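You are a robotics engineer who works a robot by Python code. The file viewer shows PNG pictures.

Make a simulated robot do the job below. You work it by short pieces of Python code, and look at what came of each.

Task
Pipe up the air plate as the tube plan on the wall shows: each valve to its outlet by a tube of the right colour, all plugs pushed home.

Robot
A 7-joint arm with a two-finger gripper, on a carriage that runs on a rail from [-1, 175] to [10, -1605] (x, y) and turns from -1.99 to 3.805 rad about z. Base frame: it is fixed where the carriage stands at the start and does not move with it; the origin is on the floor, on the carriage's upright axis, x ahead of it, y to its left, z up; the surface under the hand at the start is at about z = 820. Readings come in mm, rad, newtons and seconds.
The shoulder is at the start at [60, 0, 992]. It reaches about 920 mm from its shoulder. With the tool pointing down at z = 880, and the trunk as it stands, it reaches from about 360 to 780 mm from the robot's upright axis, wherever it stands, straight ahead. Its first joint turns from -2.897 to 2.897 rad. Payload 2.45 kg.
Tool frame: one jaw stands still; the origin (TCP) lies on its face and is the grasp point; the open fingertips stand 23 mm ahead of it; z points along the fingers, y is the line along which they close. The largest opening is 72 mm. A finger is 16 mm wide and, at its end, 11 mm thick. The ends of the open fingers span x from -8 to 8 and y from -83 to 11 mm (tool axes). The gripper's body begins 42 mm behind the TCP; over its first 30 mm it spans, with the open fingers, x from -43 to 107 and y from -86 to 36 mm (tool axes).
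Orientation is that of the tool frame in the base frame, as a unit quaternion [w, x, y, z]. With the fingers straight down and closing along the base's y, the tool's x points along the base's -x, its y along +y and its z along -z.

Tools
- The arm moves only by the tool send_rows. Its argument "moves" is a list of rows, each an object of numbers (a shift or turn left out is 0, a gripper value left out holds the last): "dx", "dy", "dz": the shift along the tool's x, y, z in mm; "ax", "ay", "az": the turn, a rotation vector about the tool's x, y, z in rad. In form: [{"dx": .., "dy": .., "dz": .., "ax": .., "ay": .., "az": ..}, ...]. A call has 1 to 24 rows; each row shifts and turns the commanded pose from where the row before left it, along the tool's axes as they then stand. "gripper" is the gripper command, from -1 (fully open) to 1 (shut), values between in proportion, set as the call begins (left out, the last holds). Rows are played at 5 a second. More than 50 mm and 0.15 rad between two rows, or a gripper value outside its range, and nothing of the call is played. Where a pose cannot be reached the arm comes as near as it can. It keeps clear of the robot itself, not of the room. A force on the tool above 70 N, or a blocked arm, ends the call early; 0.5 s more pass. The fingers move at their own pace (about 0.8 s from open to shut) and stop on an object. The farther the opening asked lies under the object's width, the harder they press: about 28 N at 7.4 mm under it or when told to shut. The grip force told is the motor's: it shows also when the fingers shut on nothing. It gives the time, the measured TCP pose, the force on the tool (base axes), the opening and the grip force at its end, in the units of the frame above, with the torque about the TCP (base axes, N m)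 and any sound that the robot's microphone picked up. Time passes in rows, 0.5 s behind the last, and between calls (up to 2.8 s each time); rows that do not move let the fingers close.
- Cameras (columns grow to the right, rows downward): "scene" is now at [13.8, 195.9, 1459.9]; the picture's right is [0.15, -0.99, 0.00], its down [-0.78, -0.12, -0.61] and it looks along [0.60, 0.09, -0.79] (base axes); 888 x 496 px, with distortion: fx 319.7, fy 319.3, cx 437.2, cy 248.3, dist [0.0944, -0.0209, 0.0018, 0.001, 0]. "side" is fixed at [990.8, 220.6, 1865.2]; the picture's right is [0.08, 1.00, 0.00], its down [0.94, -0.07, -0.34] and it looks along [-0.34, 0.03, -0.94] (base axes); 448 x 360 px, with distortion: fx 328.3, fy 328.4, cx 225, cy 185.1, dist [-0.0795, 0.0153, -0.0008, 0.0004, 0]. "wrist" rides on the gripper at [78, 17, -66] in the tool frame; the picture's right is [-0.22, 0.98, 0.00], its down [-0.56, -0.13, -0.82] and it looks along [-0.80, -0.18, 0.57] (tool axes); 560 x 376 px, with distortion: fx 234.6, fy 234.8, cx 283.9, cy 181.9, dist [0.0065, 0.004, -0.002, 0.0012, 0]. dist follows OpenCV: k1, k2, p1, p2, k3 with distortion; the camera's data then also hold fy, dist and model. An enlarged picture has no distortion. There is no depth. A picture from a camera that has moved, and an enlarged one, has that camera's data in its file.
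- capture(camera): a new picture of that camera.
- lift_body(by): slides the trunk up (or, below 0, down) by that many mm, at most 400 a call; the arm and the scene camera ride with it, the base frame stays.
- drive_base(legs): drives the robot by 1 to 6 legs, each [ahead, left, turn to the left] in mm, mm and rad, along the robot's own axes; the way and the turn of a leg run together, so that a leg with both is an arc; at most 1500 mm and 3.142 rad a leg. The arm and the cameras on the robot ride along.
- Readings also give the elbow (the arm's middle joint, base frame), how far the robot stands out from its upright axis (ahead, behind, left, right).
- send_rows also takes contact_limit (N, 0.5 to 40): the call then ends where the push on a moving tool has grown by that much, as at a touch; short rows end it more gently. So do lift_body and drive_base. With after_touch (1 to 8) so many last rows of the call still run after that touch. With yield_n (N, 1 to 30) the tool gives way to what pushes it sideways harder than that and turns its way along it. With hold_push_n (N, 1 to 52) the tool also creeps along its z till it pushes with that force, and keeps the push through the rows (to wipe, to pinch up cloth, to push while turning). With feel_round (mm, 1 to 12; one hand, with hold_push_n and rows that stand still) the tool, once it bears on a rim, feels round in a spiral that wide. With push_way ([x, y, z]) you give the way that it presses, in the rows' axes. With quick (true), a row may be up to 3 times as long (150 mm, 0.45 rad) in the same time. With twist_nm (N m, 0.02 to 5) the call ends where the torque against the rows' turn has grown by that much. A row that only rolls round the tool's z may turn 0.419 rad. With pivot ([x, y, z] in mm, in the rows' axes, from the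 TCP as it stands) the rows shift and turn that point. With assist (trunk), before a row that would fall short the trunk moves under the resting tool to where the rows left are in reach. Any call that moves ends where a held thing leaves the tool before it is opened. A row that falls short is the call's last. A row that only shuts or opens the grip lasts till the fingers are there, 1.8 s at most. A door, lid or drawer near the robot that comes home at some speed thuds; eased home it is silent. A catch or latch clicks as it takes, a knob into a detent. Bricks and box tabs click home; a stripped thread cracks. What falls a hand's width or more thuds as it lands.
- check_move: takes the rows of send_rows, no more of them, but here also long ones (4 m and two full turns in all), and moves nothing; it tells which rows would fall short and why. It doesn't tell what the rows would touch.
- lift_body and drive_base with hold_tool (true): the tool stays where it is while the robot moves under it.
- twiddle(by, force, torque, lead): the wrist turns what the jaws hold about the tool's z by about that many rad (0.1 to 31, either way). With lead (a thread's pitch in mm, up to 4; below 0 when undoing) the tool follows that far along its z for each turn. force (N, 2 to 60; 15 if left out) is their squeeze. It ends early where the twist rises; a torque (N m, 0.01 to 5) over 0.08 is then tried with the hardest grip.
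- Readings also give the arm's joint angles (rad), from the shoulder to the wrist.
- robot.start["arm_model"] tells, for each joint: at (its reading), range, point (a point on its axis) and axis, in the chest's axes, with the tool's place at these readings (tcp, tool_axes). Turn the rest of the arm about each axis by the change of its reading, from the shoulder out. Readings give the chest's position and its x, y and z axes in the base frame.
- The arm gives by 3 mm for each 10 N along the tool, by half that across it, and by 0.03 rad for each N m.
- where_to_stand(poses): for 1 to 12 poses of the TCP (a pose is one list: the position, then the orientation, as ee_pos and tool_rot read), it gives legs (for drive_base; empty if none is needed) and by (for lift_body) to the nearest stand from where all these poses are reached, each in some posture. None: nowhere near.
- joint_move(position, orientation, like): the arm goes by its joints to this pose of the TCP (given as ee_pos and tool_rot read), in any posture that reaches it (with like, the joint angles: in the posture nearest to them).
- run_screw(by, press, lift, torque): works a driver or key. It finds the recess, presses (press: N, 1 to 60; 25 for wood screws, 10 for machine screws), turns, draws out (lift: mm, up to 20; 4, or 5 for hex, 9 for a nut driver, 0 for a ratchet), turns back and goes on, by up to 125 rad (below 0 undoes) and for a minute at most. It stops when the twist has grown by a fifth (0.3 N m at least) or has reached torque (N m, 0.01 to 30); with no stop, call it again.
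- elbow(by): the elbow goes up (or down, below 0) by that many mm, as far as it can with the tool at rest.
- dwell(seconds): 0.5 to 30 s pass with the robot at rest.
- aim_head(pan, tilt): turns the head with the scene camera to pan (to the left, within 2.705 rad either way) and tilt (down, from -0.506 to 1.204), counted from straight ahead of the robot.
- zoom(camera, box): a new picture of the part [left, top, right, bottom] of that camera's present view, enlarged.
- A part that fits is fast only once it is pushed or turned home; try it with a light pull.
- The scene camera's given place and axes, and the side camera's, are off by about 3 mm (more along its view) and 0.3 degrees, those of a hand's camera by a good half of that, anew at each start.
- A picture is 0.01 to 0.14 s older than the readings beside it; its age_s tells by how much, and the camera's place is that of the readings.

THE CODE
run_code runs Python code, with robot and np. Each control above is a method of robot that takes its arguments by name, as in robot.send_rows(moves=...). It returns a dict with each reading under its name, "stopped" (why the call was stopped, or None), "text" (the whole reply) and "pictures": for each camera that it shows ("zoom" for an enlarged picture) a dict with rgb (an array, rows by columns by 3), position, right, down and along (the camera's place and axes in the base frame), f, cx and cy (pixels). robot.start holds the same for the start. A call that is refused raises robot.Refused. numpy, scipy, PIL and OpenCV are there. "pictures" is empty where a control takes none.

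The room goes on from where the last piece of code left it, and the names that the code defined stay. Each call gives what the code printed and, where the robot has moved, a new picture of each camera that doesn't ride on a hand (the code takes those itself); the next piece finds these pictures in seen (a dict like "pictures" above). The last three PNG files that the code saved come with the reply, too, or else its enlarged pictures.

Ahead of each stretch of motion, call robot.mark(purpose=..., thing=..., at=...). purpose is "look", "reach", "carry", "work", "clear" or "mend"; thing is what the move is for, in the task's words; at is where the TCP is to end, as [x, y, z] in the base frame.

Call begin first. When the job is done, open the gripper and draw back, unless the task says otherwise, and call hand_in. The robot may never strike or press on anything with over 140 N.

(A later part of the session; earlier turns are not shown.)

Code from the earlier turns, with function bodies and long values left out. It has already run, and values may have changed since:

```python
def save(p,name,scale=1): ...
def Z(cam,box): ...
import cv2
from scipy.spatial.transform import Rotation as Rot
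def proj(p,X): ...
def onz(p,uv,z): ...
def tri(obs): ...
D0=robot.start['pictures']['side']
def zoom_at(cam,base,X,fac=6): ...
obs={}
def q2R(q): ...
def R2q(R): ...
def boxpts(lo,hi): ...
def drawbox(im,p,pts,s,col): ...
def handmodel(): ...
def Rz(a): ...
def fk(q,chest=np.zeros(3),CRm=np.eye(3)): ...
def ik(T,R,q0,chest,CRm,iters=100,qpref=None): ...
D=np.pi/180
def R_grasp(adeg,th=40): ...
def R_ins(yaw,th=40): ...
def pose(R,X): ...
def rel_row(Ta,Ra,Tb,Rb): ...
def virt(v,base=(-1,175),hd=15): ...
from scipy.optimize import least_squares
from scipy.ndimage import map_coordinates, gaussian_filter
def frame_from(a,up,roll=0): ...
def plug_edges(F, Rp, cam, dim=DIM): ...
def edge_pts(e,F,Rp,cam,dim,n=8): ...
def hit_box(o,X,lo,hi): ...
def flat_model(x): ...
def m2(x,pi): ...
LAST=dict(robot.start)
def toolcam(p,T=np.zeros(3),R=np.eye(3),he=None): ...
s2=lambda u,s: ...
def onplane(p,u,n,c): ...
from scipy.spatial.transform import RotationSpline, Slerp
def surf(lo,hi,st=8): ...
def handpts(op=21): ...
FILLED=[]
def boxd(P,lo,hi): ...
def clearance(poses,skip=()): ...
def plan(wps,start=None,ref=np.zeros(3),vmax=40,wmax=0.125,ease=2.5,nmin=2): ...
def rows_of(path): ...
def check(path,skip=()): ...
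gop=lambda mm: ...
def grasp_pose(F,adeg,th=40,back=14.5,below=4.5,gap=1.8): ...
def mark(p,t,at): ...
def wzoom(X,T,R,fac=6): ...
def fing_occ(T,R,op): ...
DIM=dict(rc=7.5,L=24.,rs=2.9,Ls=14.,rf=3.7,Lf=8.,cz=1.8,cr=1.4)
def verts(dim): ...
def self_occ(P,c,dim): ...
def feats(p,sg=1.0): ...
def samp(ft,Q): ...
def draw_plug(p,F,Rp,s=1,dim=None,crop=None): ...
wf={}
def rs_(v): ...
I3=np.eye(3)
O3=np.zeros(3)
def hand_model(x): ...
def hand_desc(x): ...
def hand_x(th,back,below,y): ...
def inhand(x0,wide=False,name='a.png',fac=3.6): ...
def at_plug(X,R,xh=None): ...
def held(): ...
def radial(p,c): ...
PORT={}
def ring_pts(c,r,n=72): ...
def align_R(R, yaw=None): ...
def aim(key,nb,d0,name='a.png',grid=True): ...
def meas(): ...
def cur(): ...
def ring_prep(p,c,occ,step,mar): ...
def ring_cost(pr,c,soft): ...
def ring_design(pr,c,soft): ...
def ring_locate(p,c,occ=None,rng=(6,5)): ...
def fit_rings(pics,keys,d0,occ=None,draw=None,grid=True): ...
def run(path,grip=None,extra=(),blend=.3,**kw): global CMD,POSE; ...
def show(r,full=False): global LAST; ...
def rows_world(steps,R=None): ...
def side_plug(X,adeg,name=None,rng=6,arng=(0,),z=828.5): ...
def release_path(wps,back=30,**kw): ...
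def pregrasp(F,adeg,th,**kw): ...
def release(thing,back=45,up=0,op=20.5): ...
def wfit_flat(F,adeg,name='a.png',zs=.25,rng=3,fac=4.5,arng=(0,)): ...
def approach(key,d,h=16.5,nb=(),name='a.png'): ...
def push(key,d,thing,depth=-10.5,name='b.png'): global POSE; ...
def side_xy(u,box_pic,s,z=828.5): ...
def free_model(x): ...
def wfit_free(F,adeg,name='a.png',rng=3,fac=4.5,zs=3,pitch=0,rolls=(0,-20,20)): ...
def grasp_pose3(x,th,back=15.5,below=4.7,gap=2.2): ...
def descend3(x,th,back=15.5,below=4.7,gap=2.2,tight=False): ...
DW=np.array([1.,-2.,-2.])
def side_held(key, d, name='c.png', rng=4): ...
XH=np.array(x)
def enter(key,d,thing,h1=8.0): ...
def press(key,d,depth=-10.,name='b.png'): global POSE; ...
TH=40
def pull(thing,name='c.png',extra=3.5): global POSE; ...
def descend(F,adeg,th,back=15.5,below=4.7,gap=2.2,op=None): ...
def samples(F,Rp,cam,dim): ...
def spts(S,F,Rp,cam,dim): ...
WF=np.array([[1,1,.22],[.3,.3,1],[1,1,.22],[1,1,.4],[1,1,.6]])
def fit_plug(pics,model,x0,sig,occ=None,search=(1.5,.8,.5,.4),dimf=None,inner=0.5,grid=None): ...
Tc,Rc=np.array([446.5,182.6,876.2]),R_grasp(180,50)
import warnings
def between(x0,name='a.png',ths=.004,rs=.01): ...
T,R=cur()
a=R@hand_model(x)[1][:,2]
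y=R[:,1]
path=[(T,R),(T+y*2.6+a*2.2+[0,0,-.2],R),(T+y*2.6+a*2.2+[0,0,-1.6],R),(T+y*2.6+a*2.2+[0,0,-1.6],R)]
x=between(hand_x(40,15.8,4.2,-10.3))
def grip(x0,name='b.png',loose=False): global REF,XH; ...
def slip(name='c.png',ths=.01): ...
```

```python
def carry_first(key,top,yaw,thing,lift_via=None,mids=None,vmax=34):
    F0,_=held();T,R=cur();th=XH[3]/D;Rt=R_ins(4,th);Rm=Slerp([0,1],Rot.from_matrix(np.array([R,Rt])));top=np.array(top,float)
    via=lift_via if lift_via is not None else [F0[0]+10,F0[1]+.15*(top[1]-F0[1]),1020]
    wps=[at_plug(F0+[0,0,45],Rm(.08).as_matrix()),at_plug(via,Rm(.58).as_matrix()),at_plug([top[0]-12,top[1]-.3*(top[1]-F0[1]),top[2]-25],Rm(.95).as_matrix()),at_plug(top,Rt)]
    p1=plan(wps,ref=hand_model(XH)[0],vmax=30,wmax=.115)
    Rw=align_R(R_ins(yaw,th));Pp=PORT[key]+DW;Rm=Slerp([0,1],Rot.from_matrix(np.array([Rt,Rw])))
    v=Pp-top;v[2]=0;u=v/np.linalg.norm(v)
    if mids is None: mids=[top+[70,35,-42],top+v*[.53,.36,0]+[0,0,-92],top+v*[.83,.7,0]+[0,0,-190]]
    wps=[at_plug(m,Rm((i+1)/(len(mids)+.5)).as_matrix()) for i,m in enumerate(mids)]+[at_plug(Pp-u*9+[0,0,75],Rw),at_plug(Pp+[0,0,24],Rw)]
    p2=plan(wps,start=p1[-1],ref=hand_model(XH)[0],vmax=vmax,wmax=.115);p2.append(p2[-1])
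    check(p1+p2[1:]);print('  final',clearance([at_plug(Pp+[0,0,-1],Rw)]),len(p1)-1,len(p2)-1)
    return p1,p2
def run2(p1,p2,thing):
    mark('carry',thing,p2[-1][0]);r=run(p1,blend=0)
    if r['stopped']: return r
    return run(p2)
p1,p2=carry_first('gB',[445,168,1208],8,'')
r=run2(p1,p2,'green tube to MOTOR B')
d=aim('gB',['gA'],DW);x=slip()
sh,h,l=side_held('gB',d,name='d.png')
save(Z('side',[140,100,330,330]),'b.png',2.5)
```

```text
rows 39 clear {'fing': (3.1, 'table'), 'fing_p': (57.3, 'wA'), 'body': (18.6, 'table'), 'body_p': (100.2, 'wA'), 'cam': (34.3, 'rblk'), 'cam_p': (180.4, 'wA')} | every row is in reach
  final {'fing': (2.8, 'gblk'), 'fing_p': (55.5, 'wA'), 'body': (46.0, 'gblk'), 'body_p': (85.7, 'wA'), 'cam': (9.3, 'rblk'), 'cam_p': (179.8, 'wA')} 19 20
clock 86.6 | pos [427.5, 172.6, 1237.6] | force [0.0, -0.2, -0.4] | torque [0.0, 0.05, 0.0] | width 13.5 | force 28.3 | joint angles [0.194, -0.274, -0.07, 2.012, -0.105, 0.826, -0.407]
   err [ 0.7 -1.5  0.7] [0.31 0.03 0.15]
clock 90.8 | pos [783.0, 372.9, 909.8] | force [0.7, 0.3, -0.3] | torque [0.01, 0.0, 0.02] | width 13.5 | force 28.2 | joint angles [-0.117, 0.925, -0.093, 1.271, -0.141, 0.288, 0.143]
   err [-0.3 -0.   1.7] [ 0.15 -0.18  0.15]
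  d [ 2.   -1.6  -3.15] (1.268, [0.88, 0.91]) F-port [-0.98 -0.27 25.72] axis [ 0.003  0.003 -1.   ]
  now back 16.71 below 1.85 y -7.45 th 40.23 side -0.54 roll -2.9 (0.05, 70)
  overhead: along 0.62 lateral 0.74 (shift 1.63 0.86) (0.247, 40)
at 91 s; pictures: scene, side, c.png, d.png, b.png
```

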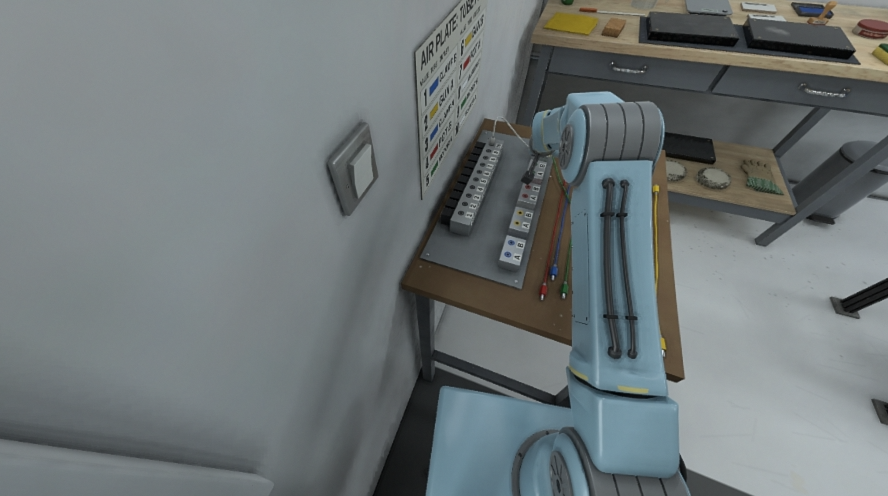

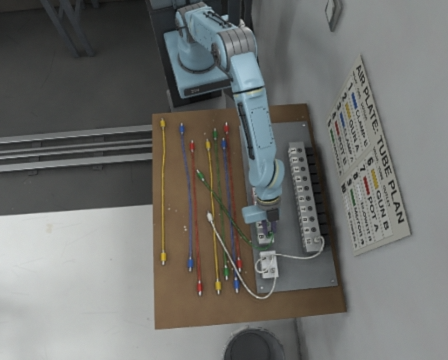

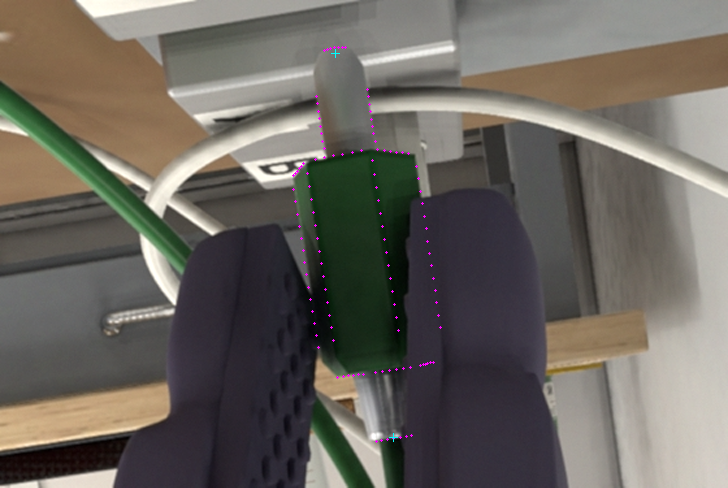

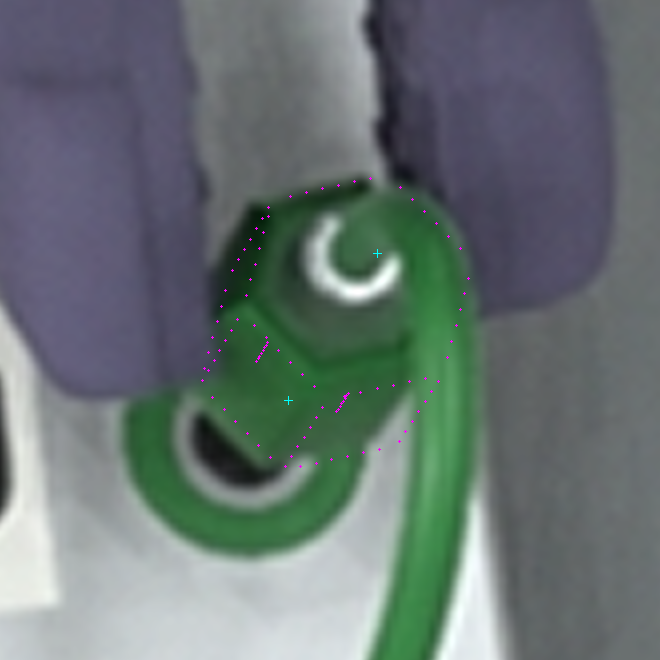

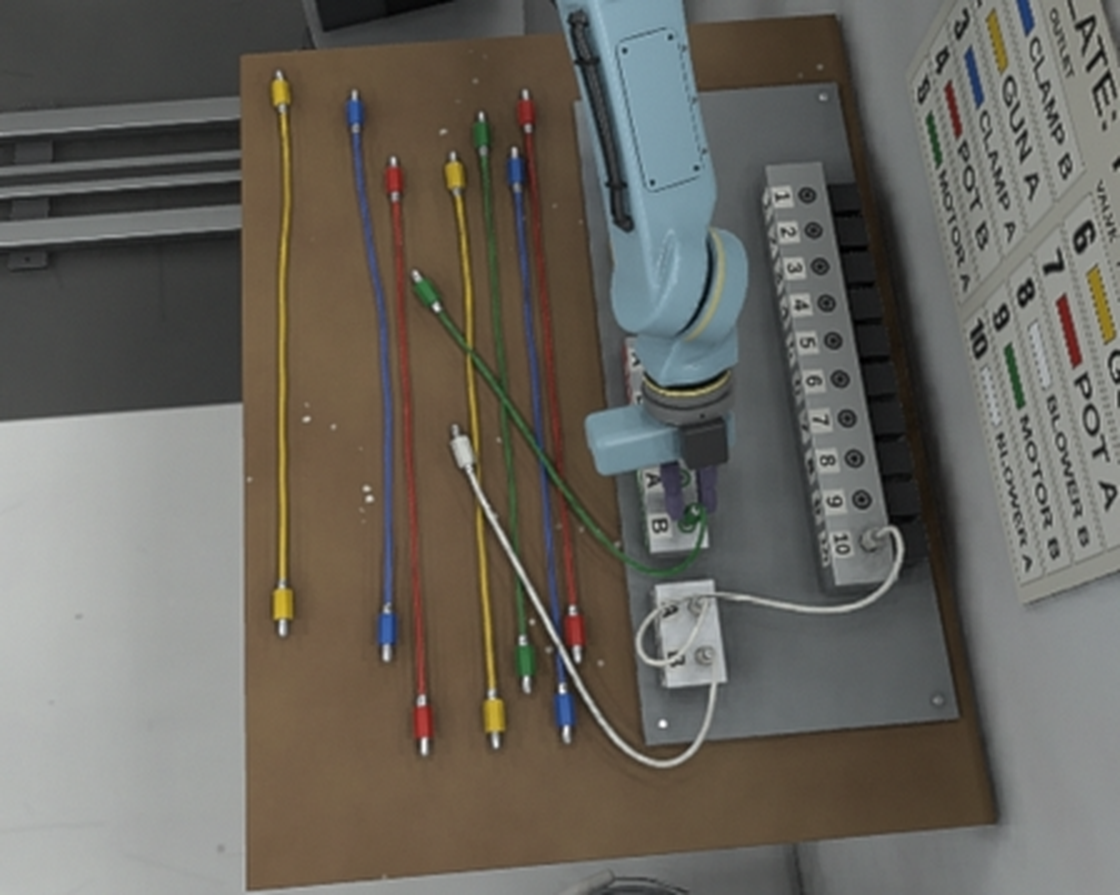

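```python
def linf(p,sg=1.0): return np.stack([gaussian_filter(p['rgb'][...,c].astype(float),sg) for c in range(3)],-1)
def fit_plug(pics,model,x0,sig,occ=None,search=(1.5,.8,.5,.4),dimf=None,inner=0.5,grid=None):
    x=np.array(x0,float);x0=np.array(x0,float);sig=np.array(sig,float);fts=[feats(p) for p in pics];lns=[linf(p,.8) for p in pics]
    gd=lambda x:dimf(x) if dimf else DIM
    def geom(x,pi):
        p=pics[pi];F,Rp=model(x);cam=p['position'];dim=gd(x);S=samples(F,Rp,cam,dim);X,t,P=spts(S,F,Rp,cam,dim)
        uv=proj(p,X);tv=proj(p,X+.2*t)-uv;tv/=np.linalg.norm(tv,axis=1)[:,None];H,W=p['rgb'].shape[:2]
        ok=(~self_occ(P,Rp.T@(cam-F),dim)|(S[:,3]>=3))&(uv[:,0]>5)&(uv[:,0]<W-5)&(uv[:,1]>5)&(uv[:,1]<H-5)
        if occ: ok&=~occ(cam,X)
        return S,uv,tv,np.stack([-tv[:,1],tv[:,0]],1),ok,p['f']/((F-cam)@p['along'])
    if grid:
        import itertools
        best=(-1,x)
        for dv in itertools.product(*[g for _,g in grid]):
            xx=x0.copy()
            for (i,_),v in zip(grid,dv): xx[i]+=v
            sc=0
            for pi in range(len(pics)):
                S,uv,tv,nv,ok,ppm=geom(xx,pi);h=max(.7*ppm,1.5)
                g=np.linalg.norm((samp(fts[pi],uv+h*nv)-samp(fts[pi],uv-h*nv))*WF[S[:,3].astype(int)],axis=1)
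                sc+=(np.minimum(g,np.where(S[:,3]==1,.15,.5))*ok).sum()/max(ok.sum(),.6*len(ok))
            if sc>best[0]: best=(sc,xx)
        x=best[1]
    for sr in search:
        M=[]
        for pi in range(len(pics)):
            S,uv,tv,nv,ok,ppm=geom(x,pi);k=S[:,3].astype(int)
            if sr>1: ok&=k!=1
            h=max(sr*ppm,2.5)+.5;s=np.arange(-h,h+.01,.25)
            g=sum(samp(fts[pi],uv[:,None]+s[None,:,None]*nv[:,None]+w*tv[:,None]) for w in (-.3*ppm,0,.3*ppm))/3
            gm=np.linalg.norm((g[:,6:]-g[:,:-6])*WF[k][:,None],axis=-1);ss=s[3:-3]
            j=(gm*np.exp(-.5*(ss/(1.2*h))**2)).argmax(1);gj=gm[np.arange(len(j)),j]
            ok&=(j>0)&(j<len(ss)-1)&(gj>.012);m=uv+ss[j][:,None]*nv
            s=np.arange(-2.25,2.26,.25);g=sum(samp(lns[pi],m[:,None]+s[None,:,None]*nv[:,None]+w*tv[:,None]) for w in (-.3*ppm,0,.3*ppm))/3
            gm=np.linalg.norm(g[:,6:]-g[:,:-6],axis=-1);m=m+s[3:-3][gm.argmax(1)][:,None]*nv
            M.append((pi,S[ok],m[ok],nv[ok],(np.minimum(gj/.04,1)*np.array([1,inner,.5,1,1])[k])[ok],ppm))
        def res(x):
            F,Rp=model(x)
            return np.concatenate([w*((proj(pics[pi],spts(S,F,Rp,pics[pi]['position'],gd(x))[0])-m)*nv).sum(1)/ppm/.12 for pi,S,m,nv,w,ppm in M])
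        c2=max(1,sr*2)
        def f(x):
            rr=res(x);return np.r_[np.sign(rr)*np.sqrt(2*c2**2*np.log1p(.5*(rr/c2)**2)),(x-x0)/sig]
        x=least_squares(f,x,x_scale=np.minimum(sig,1),max_nfev=20).x
    r=res(x);return x,(round(float(np.median(np.abs(r))*.12),3),len(r))
def ring_prep(p,c,occ,step,mar):
    X=np.vstack([ring_pts(c+[0,0,h],8+mar,24)[0] for h in (-.6-mar,mar)]);uv=proj(p,X);H,W=p['rgb'].shape[:2]
    m=np.zeros((H,W),np.uint8);cv2.fillConvexPoly(m,cv2.convexHull(np.round(uv).astype(np.int32)),1)
    v,u=np.nonzero(m[::step,::step]);u=u*step;v=v*step
    dirs=p['along']+((u-p['cx'])/p['f'])[:,None]*p['right']+((v-p['cy'])/p['f'])[:,None]*p['down']
    ft=linf(p,.6*step**.5)[v,u]
    if len(ft): ft=ft/np.percentile(ft,85)/1.5
    ok=dirs[:,2]<-.01
    if occ: ok&=~occ(p['position'],p['position']+dirs/np.linalg.norm(dirs,axis=1)[:,None]*np.linalg.norm(c-p['position'])*1.0+dirs*8)
    return p,dirs[ok],ft[ok],u[ok],v[ok]
for k in ['g3','b7','b2','g9','w5','y4']:
    p=dict(wf[k][0]);x0=wf[k][1]
    df=lambda x:dict(DIM,rc=x[4],L=x[5],Ls=x[6],Lf=x[7],cr=x[8])
    xx,q=fit_plug([p],flat_model,[*x0[:4],7.5,24,13,8,1.0],[5,5,.01,.1,.5,1,1,1,.5],dimf=df,occ=fing_occ(Tc-[0,1,0],Rc,20),search=(1,.6,.4,.4));print(k,xx.round(2),q)
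xx,q=fit_plug([REF],hand_model,XH,[2,.4,2,.01,.01,.1],occ=fing_occ(O3,I3,13.5),search=(.8,.5,.4));print('at grasp',hand_desc(xx),q)
x=slip(None)
d=aim('gB',['gA'],d);aim('gB',[],d,name=None)
ps=zoom_at('side',D0,PORT['gB']+[0,0,30])
PS={k:onz(obs[k][1][0],obs[k][1][1],PORT[k][2]) for k in PORT}
print(np.array([PS[k]-PORT[k] for k in PORT]).round(2)[:,:2].tolist())
```

```text
g3 [408.51 226.77 825.5    3.14   7.37  23.92  13.     7.97   1.06] (0.044, 113)
b7 [378.49 109.56 825.5    3.16   7.51  23.59  12.91   8.27   0.86] (0.02, 94)
b2 [448.29 254.87 825.5    3.14   7.5   23.78  12.77   8.1    1.22] (0.015, 128)
g9 [409.5   59.42 825.5    3.14   7.47  23.85  12.93   8.02   1.57] (0.024, 122)
w5 [408.7  171.07 825.5    3.14   7.52  23.88  12.9    7.41   1.03] (0.021, 93)
y4 [448.48 199.09 825.5    3.15   7.47  23.76  12.77   8.11   1.34] (0.023, 119)
at grasp back 16.71 below 2.84 y -7.30 th 39.96 side -0.73 roll -0.3 (0.029, 69)
  now back 16.72 below 2.56 y -7.35 th 40.28 side -0.49 roll -2.6 (0.042, 69)
  d [ 1.86 -1.6  -2.99] (0.654, [0.88, 0.92]) F-port [-0.84 -0.27 25.56] axis [ 0.003  0.003 -1.   ]
  d [ 3.17 -1.7  -3.56] (0.622, [0.88]) F-port [-2.14 -0.17 26.13] axis [ 0.003  0.003 -1.   ]
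[[0.02, -0.12], [-0.08, -0.25], [0.06, -0.18], [-0.07, -0.3], [-0.01, -0.24], [0.11, -0.13], [0.13, -0.15], [0.1, -0.25], [0.02, -0.15], [0.12, -0.18], [-0.25, -0.31], [-0.11, -0.27], [-0.15, -0.39], [-0.07, -0.41], [0.14, -0.4], [0.03, -0.41], [0.22, -0.34], [0.15, -0.51], [0.19, -0.57], [0.24, -0.39]]
at 91 s; pictures: a.png
```

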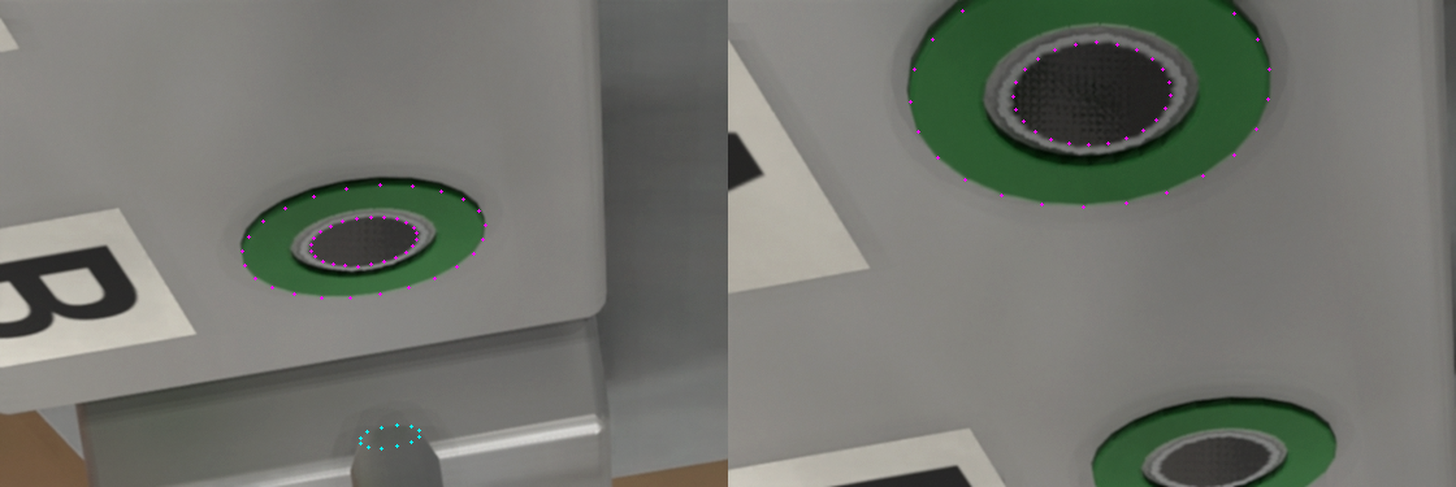

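```python
RO=7.94
def ring_design(pr,c,soft):
    p,dirs,ft,u,v=pr;o=p['position'];k=dirs[:,:2]/dirs[:,2:3];dist=np.linalg.norm(c-o);sn=(o[2]-c[2])/dist;vv=(c-o)[:2]/np.linalg.norm((c-o)[:2])
    def ins(r,h):
        P=o[:2]+k*(c[2]+h-o[2])-c[:2];rr=np.hypot(P[:,0],P[:,1])+1e-9;al=(P@vv)/rr
        return np.clip(.5+(r-rr)/np.sqrt(1-al**2+al**2/sn**2)*p['f']/dist/soft,0,1)
    a=ins(RO,0);b=np.maximum(ins(RO,-.55),a);i=ins(4.67,0);j=np.minimum(ins(4.67,-.5),i);e=np.minimum(ins(3.48,-.2),i);j=np.maximum(j,e)
    un=(u-u.mean())/100;vn=(v-v.mean())/100
    return np.stack([1-b,b-a,a-i,i-j,j-e,e,(1-b)*un,(1-b)*vn],1)
def ring_cost(pr,c,soft):
    A=ring_design(pr,c,soft);ft=pr[2];co=np.linalg.solve(A.T@A+1e-3*np.eye(8),A.T@ft);return np.log1p(((ft-A@co)**2).sum(1)/.06**2).mean()
def overhead(key,d,name='c.png'):
    T,R=cur();F,Rp=hand_model(XH);off=PS[key]-PORT[key];Fw=T+R@F-d;a=R@Rp[:,2];top=Fw-a*(DIM['L']+DIM['Lf'])
    ps=zoom_at('side',D0,top-[0,0,10]);g=linf(ps,.6).min(-1);h=R[:,2]*[1,1,0];h/=np.linalg.norm(h);l=np.cross([0,0,1],h);best=(-1e9,)
    s1=lambda X:map_coordinates(g,proj(ps,X)[:,::-1].T,order=1)
    for u in np.arange(-3.5,3.6,.15):
        for v in np.arange(-1.5,1.6,.15):
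            c=top+off+u*h+v*l;df=s1(ring_pts(c,2.5,32)[0])-.5*s1(ring_pts(c,3.6,32)[0])-.5*s1(ring_pts(c,1.4,32)[0])
            sc=np.sort(df)[10:].mean()
            if sc>best[0]: best=(sc,u,v)
    sc,u,v=best;e=Fw+u*h+v*l-PORT[key];print('  overhead: along %.2f lateral %.2f (shift %.2f %.2f) score %.0f'%(e@h,e@l,u,v,sc))
    if name:
        s=8;im=cv2.resize(ps['rgb'],None,fx=s,fy=s,interpolation=cv2.INTER_CUBIC)
        for X in (ring_pts(top+off+u*h+v*l,2.95,12)[0],ring_pts(PS[key],8,24)[0]):
            for q in (proj(ps,X)+.5)*s-.5: cv2.circle(im,(int(q[0]),int(q[1])),2,(255,0,255),-1)
        q=((proj(ps,top-[0,0,20])+.5)*s).astype(int);save(im[max(q[1]-260,0):q[1]+260,max(q[0]-260,0):q[0]+260],name)
    return u,v,sc,h,l
XH=(x+xx)/2
d=aim('gB',['gA'],d,name=None);u,v,sc,h,l=overhead('gB',d)
d=d-h*u*.5
d=approach('gB',d,nb=['gA']);u,v,sc,h,l=overhead('gB',d)
```

```text
d [ 1.74 -1.6  -2.93] (0.62, [0.89, 0.92]) F-port [-0.17 -0.31 25.4 ] axis [ 0.005 -0.    -1.   ]
  overhead: along 0.03 lateral -0.13 (shift 0.25 0.15) score 73
clock 91.8 | pos [783.4, 373.9, 901.3] | force [-0.6, 0.0, -0.7] | torque [-0.01, 0.01, -0.01] | width 13.5 | force 28.4 | joint angles [-0.115, 0.939, -0.093, 1.265, -0.141, 0.286, 0.143]
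   err [0.  0.7 1.5] [-0.2   0.21  0.07]
  d [ 1.68 -1.07 -2.13] (0.675, [0.84, 0.89]) F-port [-0.17 -0.42 16.1 ] axis [-0.004 -0.004 -1.   ]
  overhead: along 0.02 lateral -0.24 (shift 0.25 0.15) score 75
at 92 s; pictures: scene, side, a.png, c.png
```

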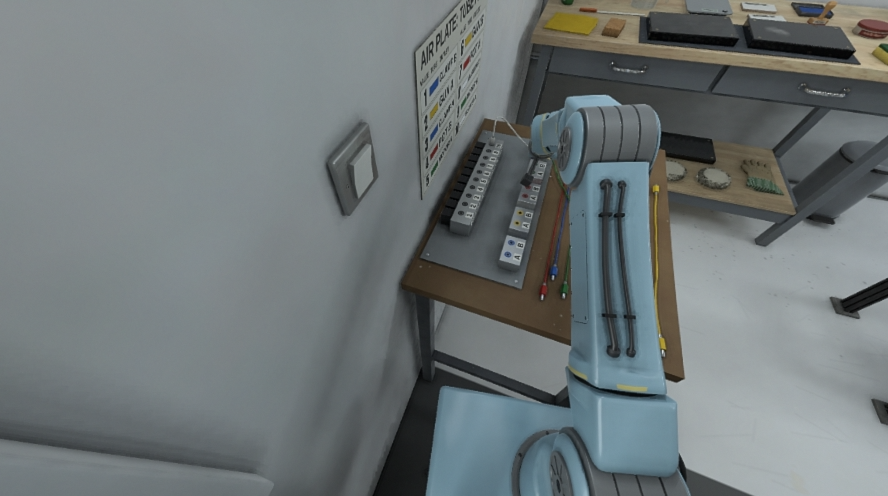

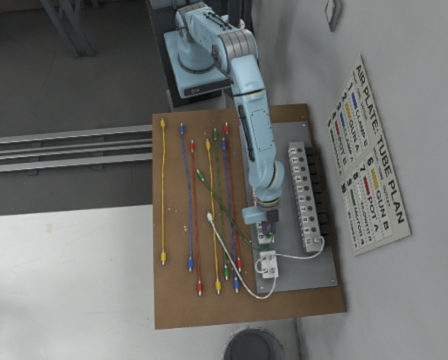

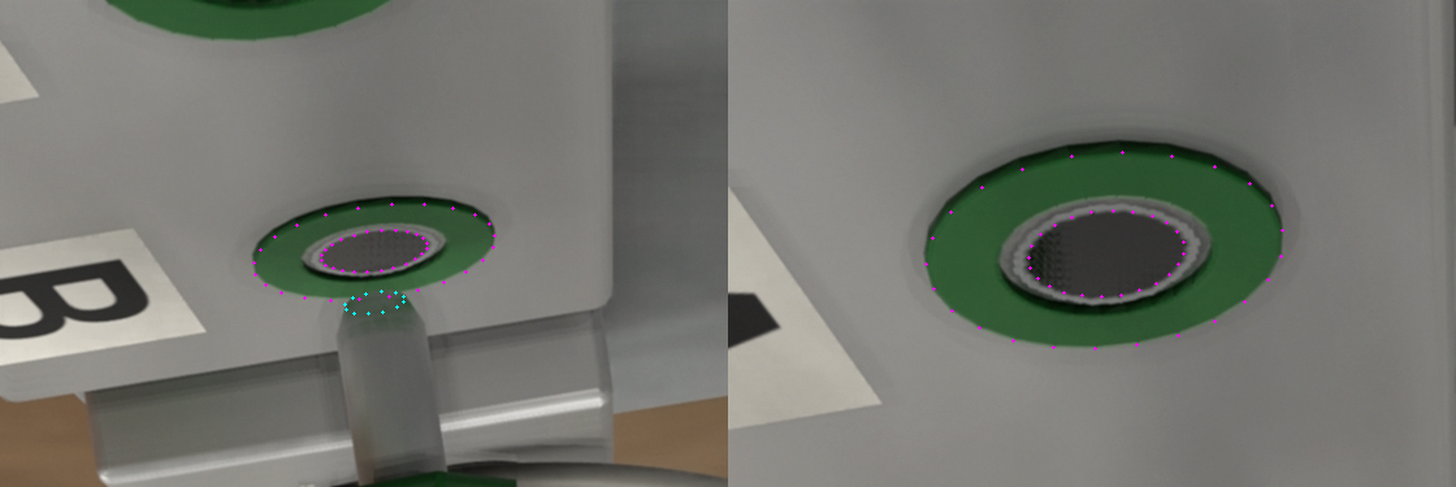

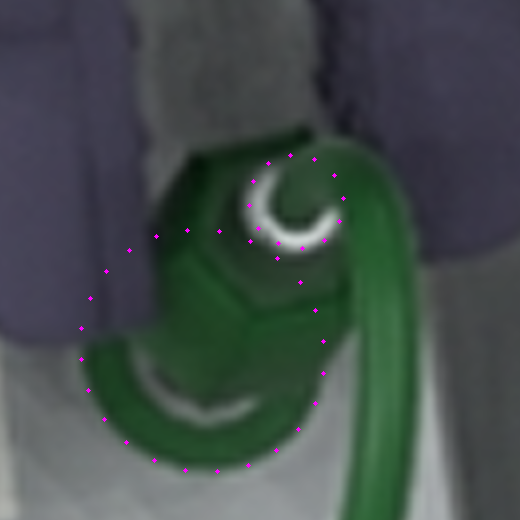

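```python
def seat(key,d,thing):
    r=enter(key,d,thing)
    if r['stopped'] or r['wrist_force'][2]>4:
        save(wzoom(hand_model(XH)[0],O3,I3,4),'b.png',1.3);print('NOT ENTERED');return False
    r=press(key,d)
    if 'snap' not in r['text']: print('NO SNAP');return False
    r=pull(thing,name='b.png')
    ok=r['mean force'][2]<-1.5 if 'mean force' in r else r['wrist_force'][2]<-1.5
    print('HOLDS' if ok else 'CHECK PULL')
    if key not in FILLED: FILLED.append(key)
    return ok
ok=seat('gB',d-h*u*.5,'green tube plug into MOTOR B')
zb=Z('side',[140,100,330,330])
X=side_xy((421,280),zb,2.5);X2=side_xy((437,307),zb,2.5);ad=np.degrees(np.arctan2(*(X-X2)[1::-1]))
FL,aL=side_plug(X,ad,'a.png',rng=4.5,arng=(-6,0,6))
```

```text
clock 92.9 | pos [784.0, 375.3, 893.0] | force [-0.5, 0.1, 2.8] | torque [-0.02, -0.03, -0.02] | width 13.5 | force 28.2 | joint angles [-0.117, 0.951, -0.094, 1.264, -0.136, 0.271, 0.15]
   err [0.6 1.5 0.9] [ 0.01 -0.15  0.  ]
clock 94.2 | pos [783.4, 374.9, 884.3] | force [-2.9, -1.1, 16.2] | torque [-0.06, -0.34, 0.0] | width 13.5 | force 27.6 | joint angles [-0.124, 0.967, -0.105, 1.278, -0.126, 0.222, 0.169]
    None ['heard: snap']
   err [ 0.   1.1 10.2] [-0.   -0.94 -0.16]
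clock 95.3 | pos [784.1, 373.5, 884.6] | force [-2.8, 1.3, -4.5] | torque [0.04, 0.15, 0.01] | width 13.5 | force 27.6 | joint angles [-0.113, 0.965, -0.089, 1.26, -0.134, 0.271, 0.147]
    None ['mean force: [-2.85, 1.25, -4.41]']
HOLDS
  side plug [562.7 163.6 828.5] -151.0 (0.142, 111)
at 95 s; pictures: scene, side, b.png, a.png
```

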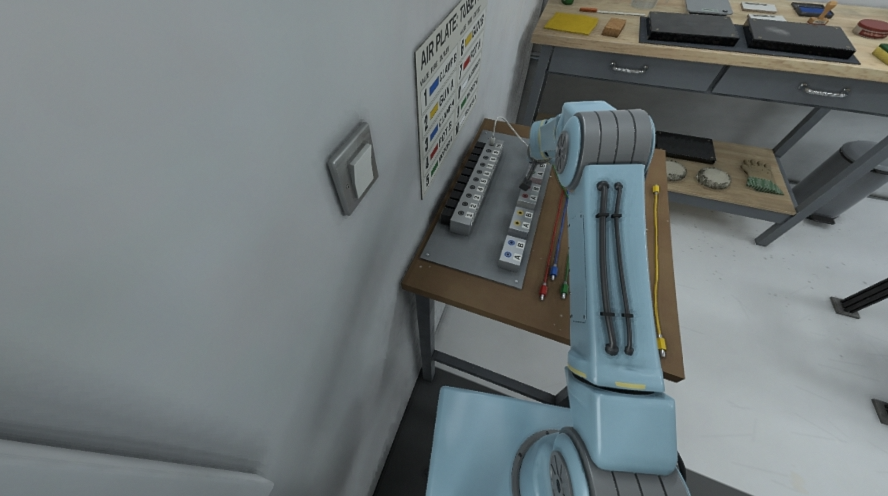

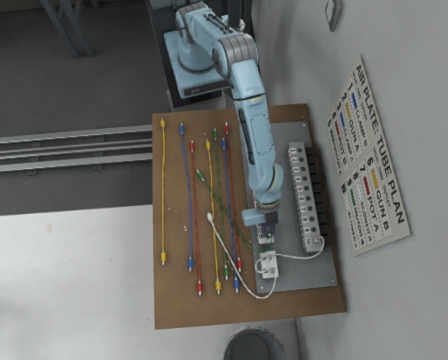

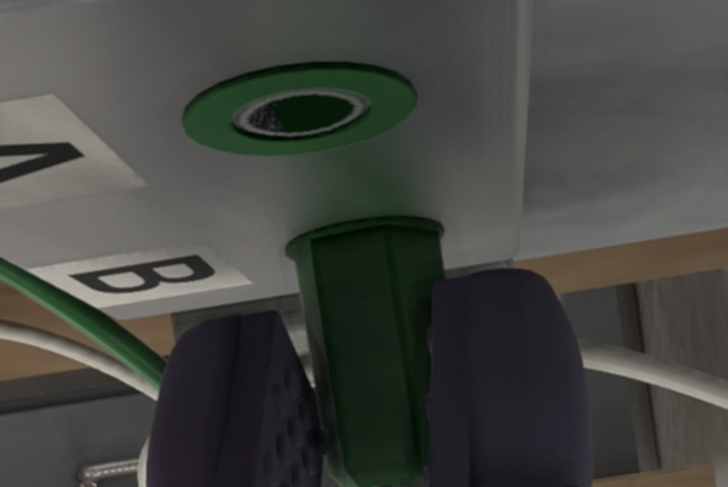

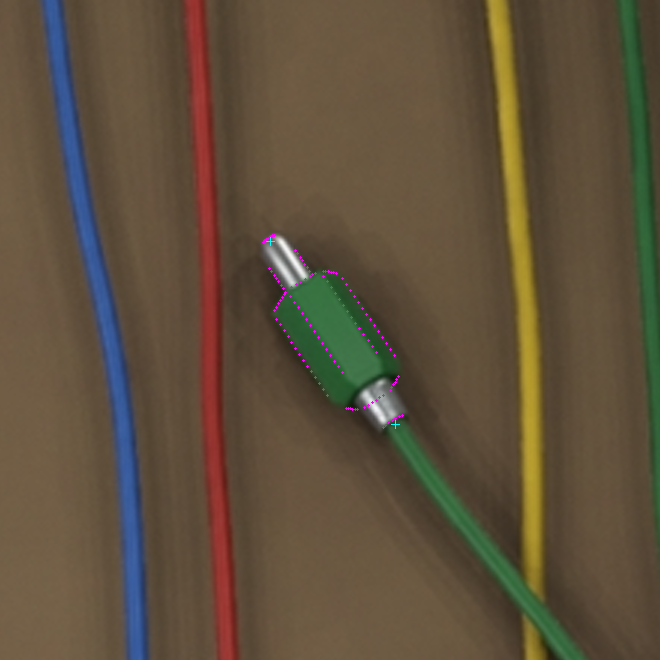

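```python
def to_pregrasp(F,adeg,th,thing,vias,fr=None,grip=None):
    Tp,Rg,Tg=pregrasp(F,adeg,th,back=15.5,below=4.7)
    T,R=cur();Rm=Slerp([0,1],Rot.from_matrix(np.array([R,Rg])));fr=fr or [.2,.75]
    path=plan([(np.array(v,float),Rm(f).as_matrix()) for v,f in zip(vias,fr)]+[(Tp,Rg)],ref=np.array([0,-7,20.]),ease=2);path.append(path[-1])
    check(path);mark('reach',thing,Tg);return run(path,grip=grip)
r=release('green tube in MOTOR B')
r=to_pregrasp(FL,aL,TH,'green tube, loose plug',[[700,335,975],[640,235,935]])
xl=wfit_free(FL,aL,zs=1.5)
```

```text
clock 97.6 | pos [755.3, 373.2, 922.1] | force [-0.7, -0.3, -0.1] | torque [0.05, -0.02, 0.02] | width 20.5 | force 0.0 | joint angles [-0.136, 0.843, -0.103, 1.403, -0.127, 0.239, 0.164]
   err [0.9 1.4 0. ] [ 0.24  0.16 -0.03]
rows 16 clear {'fing': (27.8, 'table'), 'fing_p': (23.8, 'gB'), 'body': (43.4, 'table'), 'body_p': (84.5, 'gB'), 'cam': (49.6, 'rblk'), 'cam_p': (144.3, 'gB')} | every row is in reach
clock 101.1 | pos [597.2, 192.7, 870.7] | force [-0.1, -0.2, -0.9] | torque [-0.01, 0.02, -0.03] | width 20.5 | force 0.0 | joint angles [0.019, 1.105, -0.162, 1.087, -0.97, 2.19, -1.173]
   err [-0.4 -0.4  2. ] [-0.11 -0.23 -0.32]
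  wrist plug [563.1 164.3 826. ] [-151.4    0.8    2.8] (0.044, 83)
  wrist plug [563.5 164.7 827.4] [-151.7   -0.5  -26. ] (0.065, 51)
  wrist plug [563.1 164.3 826. ] [-151.4    0.7    3.8] (0.017, 76)
at 101 s; pictures: scene, side, a.png
```

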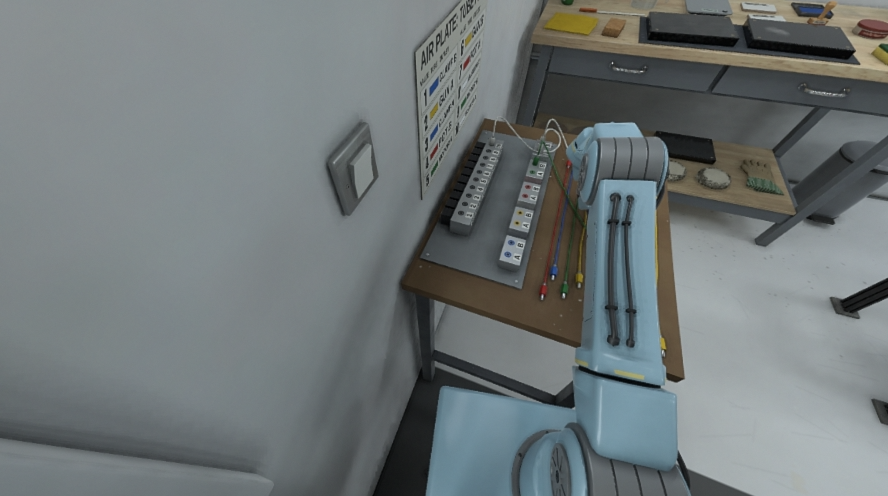

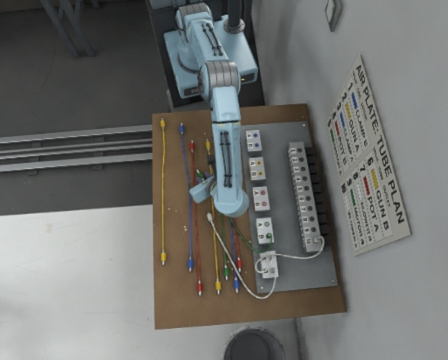

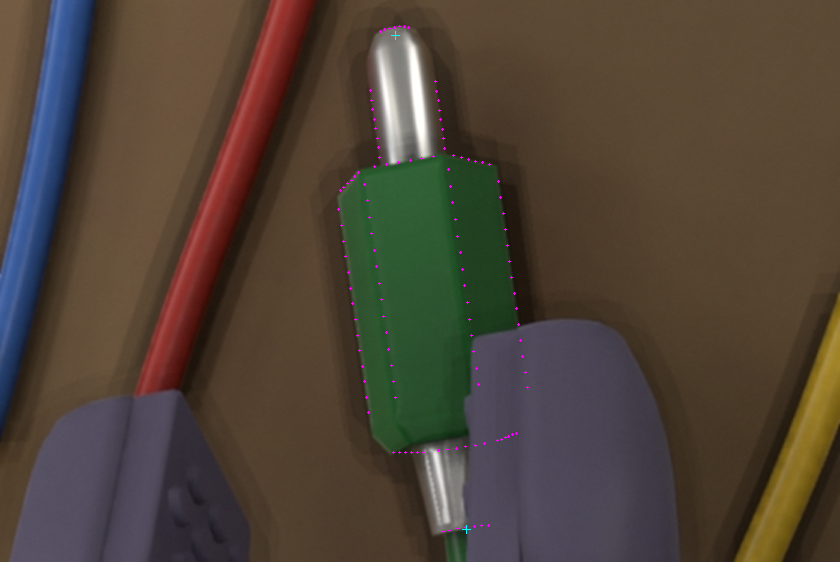

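```python
def descend(F,adeg,th,back=15.5,below=4.7,gap=2.2,op=None,roll=0,pitch=0):
    x=np.r_[F,adeg*D,pitch*D,0];Tg,Rg=grasp_pose3(x,th,back,below,gap)
    T,R=cur();path=plan([(Tg,Rg)],vmax=12,ease=1.5);path.append(path[-1])
    r=run(path,contact_limit=5,grip=None if op is None else gop(op),blend=.2)
    T,R=cur();at=R.T@free_model(x)[1][:,2]
    x0=hand_x(np.arctan2(at[0],at[2])/D,back,below,-7.5-gap);x0[5]=roll*D
    return between(x0,ths=.004 if pitch==0 else .015,rs=.05)
def carry_second(key,out,yaw,zt=1075,vmax=36):
    F0,_=held();T,R=cur();Rw=align_R(R_ins(yaw,XH[3]/D));Rm=Slerp([0,1],Rot.from_matrix(np.array([R,Rw])));Pp=PORT[key]+DW;O=PORT[out]
    u=(O-F0)*[1,1,0];u/=np.linalg.norm(u);M=np.r_[(O[:2]*.45+Pp[:2]*.55)-[30,10],zt]
    wps=[at_plug(F0+u*8+[0,0,45],Rm(.1).as_matrix()),at_plug(np.r_[F0[:2]*.55+M[:2]*.45,1010],Rm(.65).as_matrix()),at_plug(M,Rm(.97).as_matrix()),at_plug(Pp+[0,-8,105],Rw),at_plug(Pp+[0,0,22],Rw)]
    path=plan(wps,ref=hand_model(XH)[0],vmax=vmax,wmax=.125,ease=2.5);path.append(path[-1]);check(path)
    print('  final',clearance([at_plug(Pp+[0,0,-1],Rw)]));return path
DW=np.array([1.5,-1.,-2.5])
x=descend(np.r_[xl[:2],826.2],xl[3]/D,TH)
if not LAST['stopped'] and hand_desc(x):
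    grip(x)
    path=carry_second('v9','gB',25)
```

```text
clock 103.1 | pos [583.7, 185.7, 842.4] | force [0.3, 1.0, 1.1] | torque [0.0, 0.02, 0.03] | width 20.5 | force 0.0 | joint angles [0.03, 1.108, -0.141, 1.175, -0.902, 2.053, -1.063]
   err [ 0.7 -0.5 -0. ] [-0.11 -0.23  0.08]
  between back 16.00 below 5.50 y -10.32 th 40.20 side 0.09 roll 0.7 (0.025, 93)
clock 103.8 | pos [583.7, 185.5, 842.5] | force [0.6, 1.1, -0.2] | torque [0.03, 0.0, 0.0] | width 13.8 | force 27.9 | joint angles [0.033, 1.108, -0.14, 1.173, -0.901, 2.056, -1.07]
    None ['mean force: [0.16, 0.05, 0.1]']
  gripped back 15.88 below 5.63 y -7.33 th 40.36 side -0.82 roll 1.5 (0.025, 71)
rows 23 clear {'fing': (1.4, 'table'), 'fing_p': (20.3, 'v10'), 'body': (17.2, 'table'), 'body_p': (65.8, 'gB'), 'cam': (32.2, 'manif'), 'cam_p': (143.4, 'v10')} | every row is in reach
  final {'fing': (1.5, 'manif'), 'fing_p': (17.0, 'v10'), 'body': (44.8, 'manif'), 'body_p': (54.8, 'v10'), 'cam': (9.8, 'manif'), 'cam_p': (143.2, 'v10')}
at 104 s; pictures: scene, side, a.png, b.png
```

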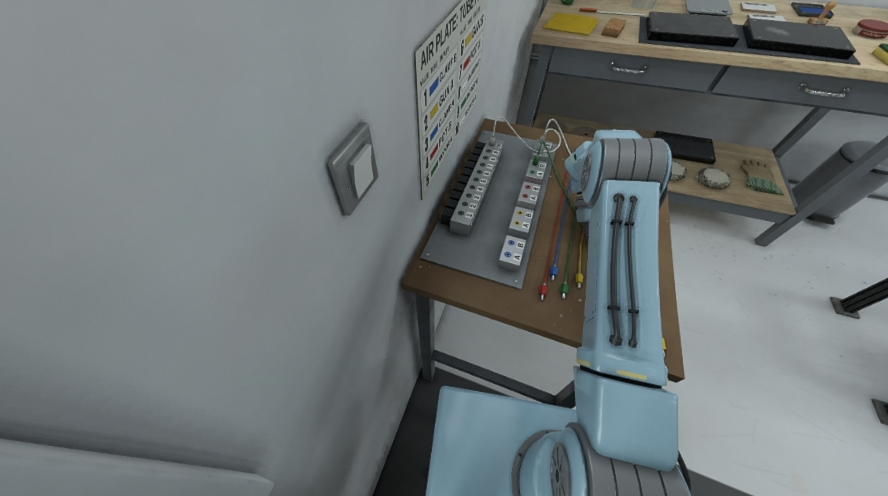

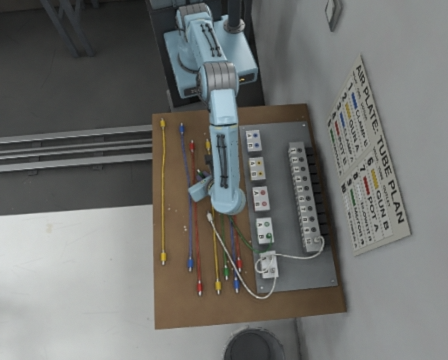

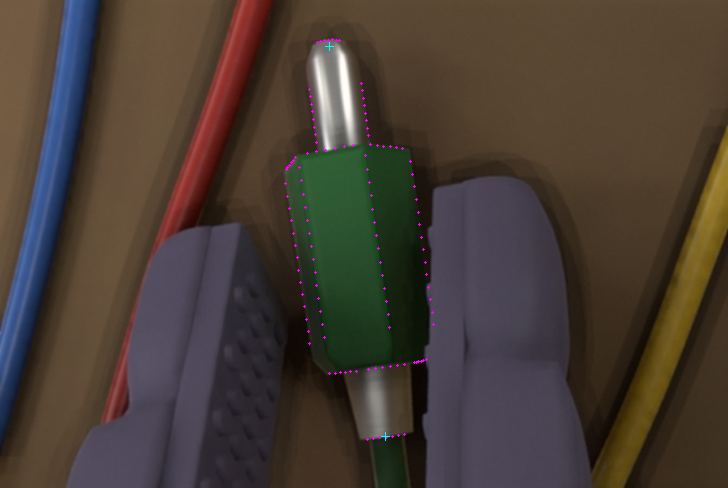

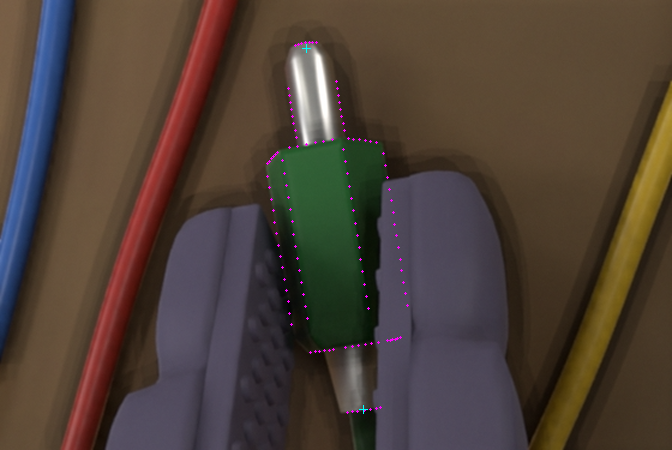

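```python
def hover_measure(key,nb,box=(190,130,350,320)):
    global XH
    x=slip(None);XH=(XH+x)/2
    d=aim(key,nb,DW);u,v,sc,h,l=overhead(key,d)
    save(Z('side',list(box)),'b.png',2.2)
    return d,u,v,sc,h,l
mark('carry','green tube to valve 9',path[-1][0])
r=run(path)
d,u,v,sc,h,l=hover_measure('v9',['v8'])
```

```text
clock 108.7 | pos [780.4, 509.8, 920.8] | force [0.2, 0.5, 0.3] | torque [0.03, 0.01, 0.01] | width 13.4 | force 28.0 | joint angles [-0.187, 1.028, 0.052, 1.004, -0.136, 0.475, -0.136]
   err [0.7 0.8 0.6] [0.09 0.43 0.1 ]
  now back 16.07 below 4.69 y -7.16 th 40.80 side -1.10 roll 3.7 (0.03, 63)
  d [ 2.24 -0.43 -1.62] (0.907, [0.73, 0.83]) F-port [-0.4  -0.03 21.11] axis [-0.01  -0.002 -1.   ]
  overhead: along 0.93 lateral -0.30 (shift 1.30 -0.45) score 42
at 109 s; pictures: scene, side, a.png, c.png, b.png
```

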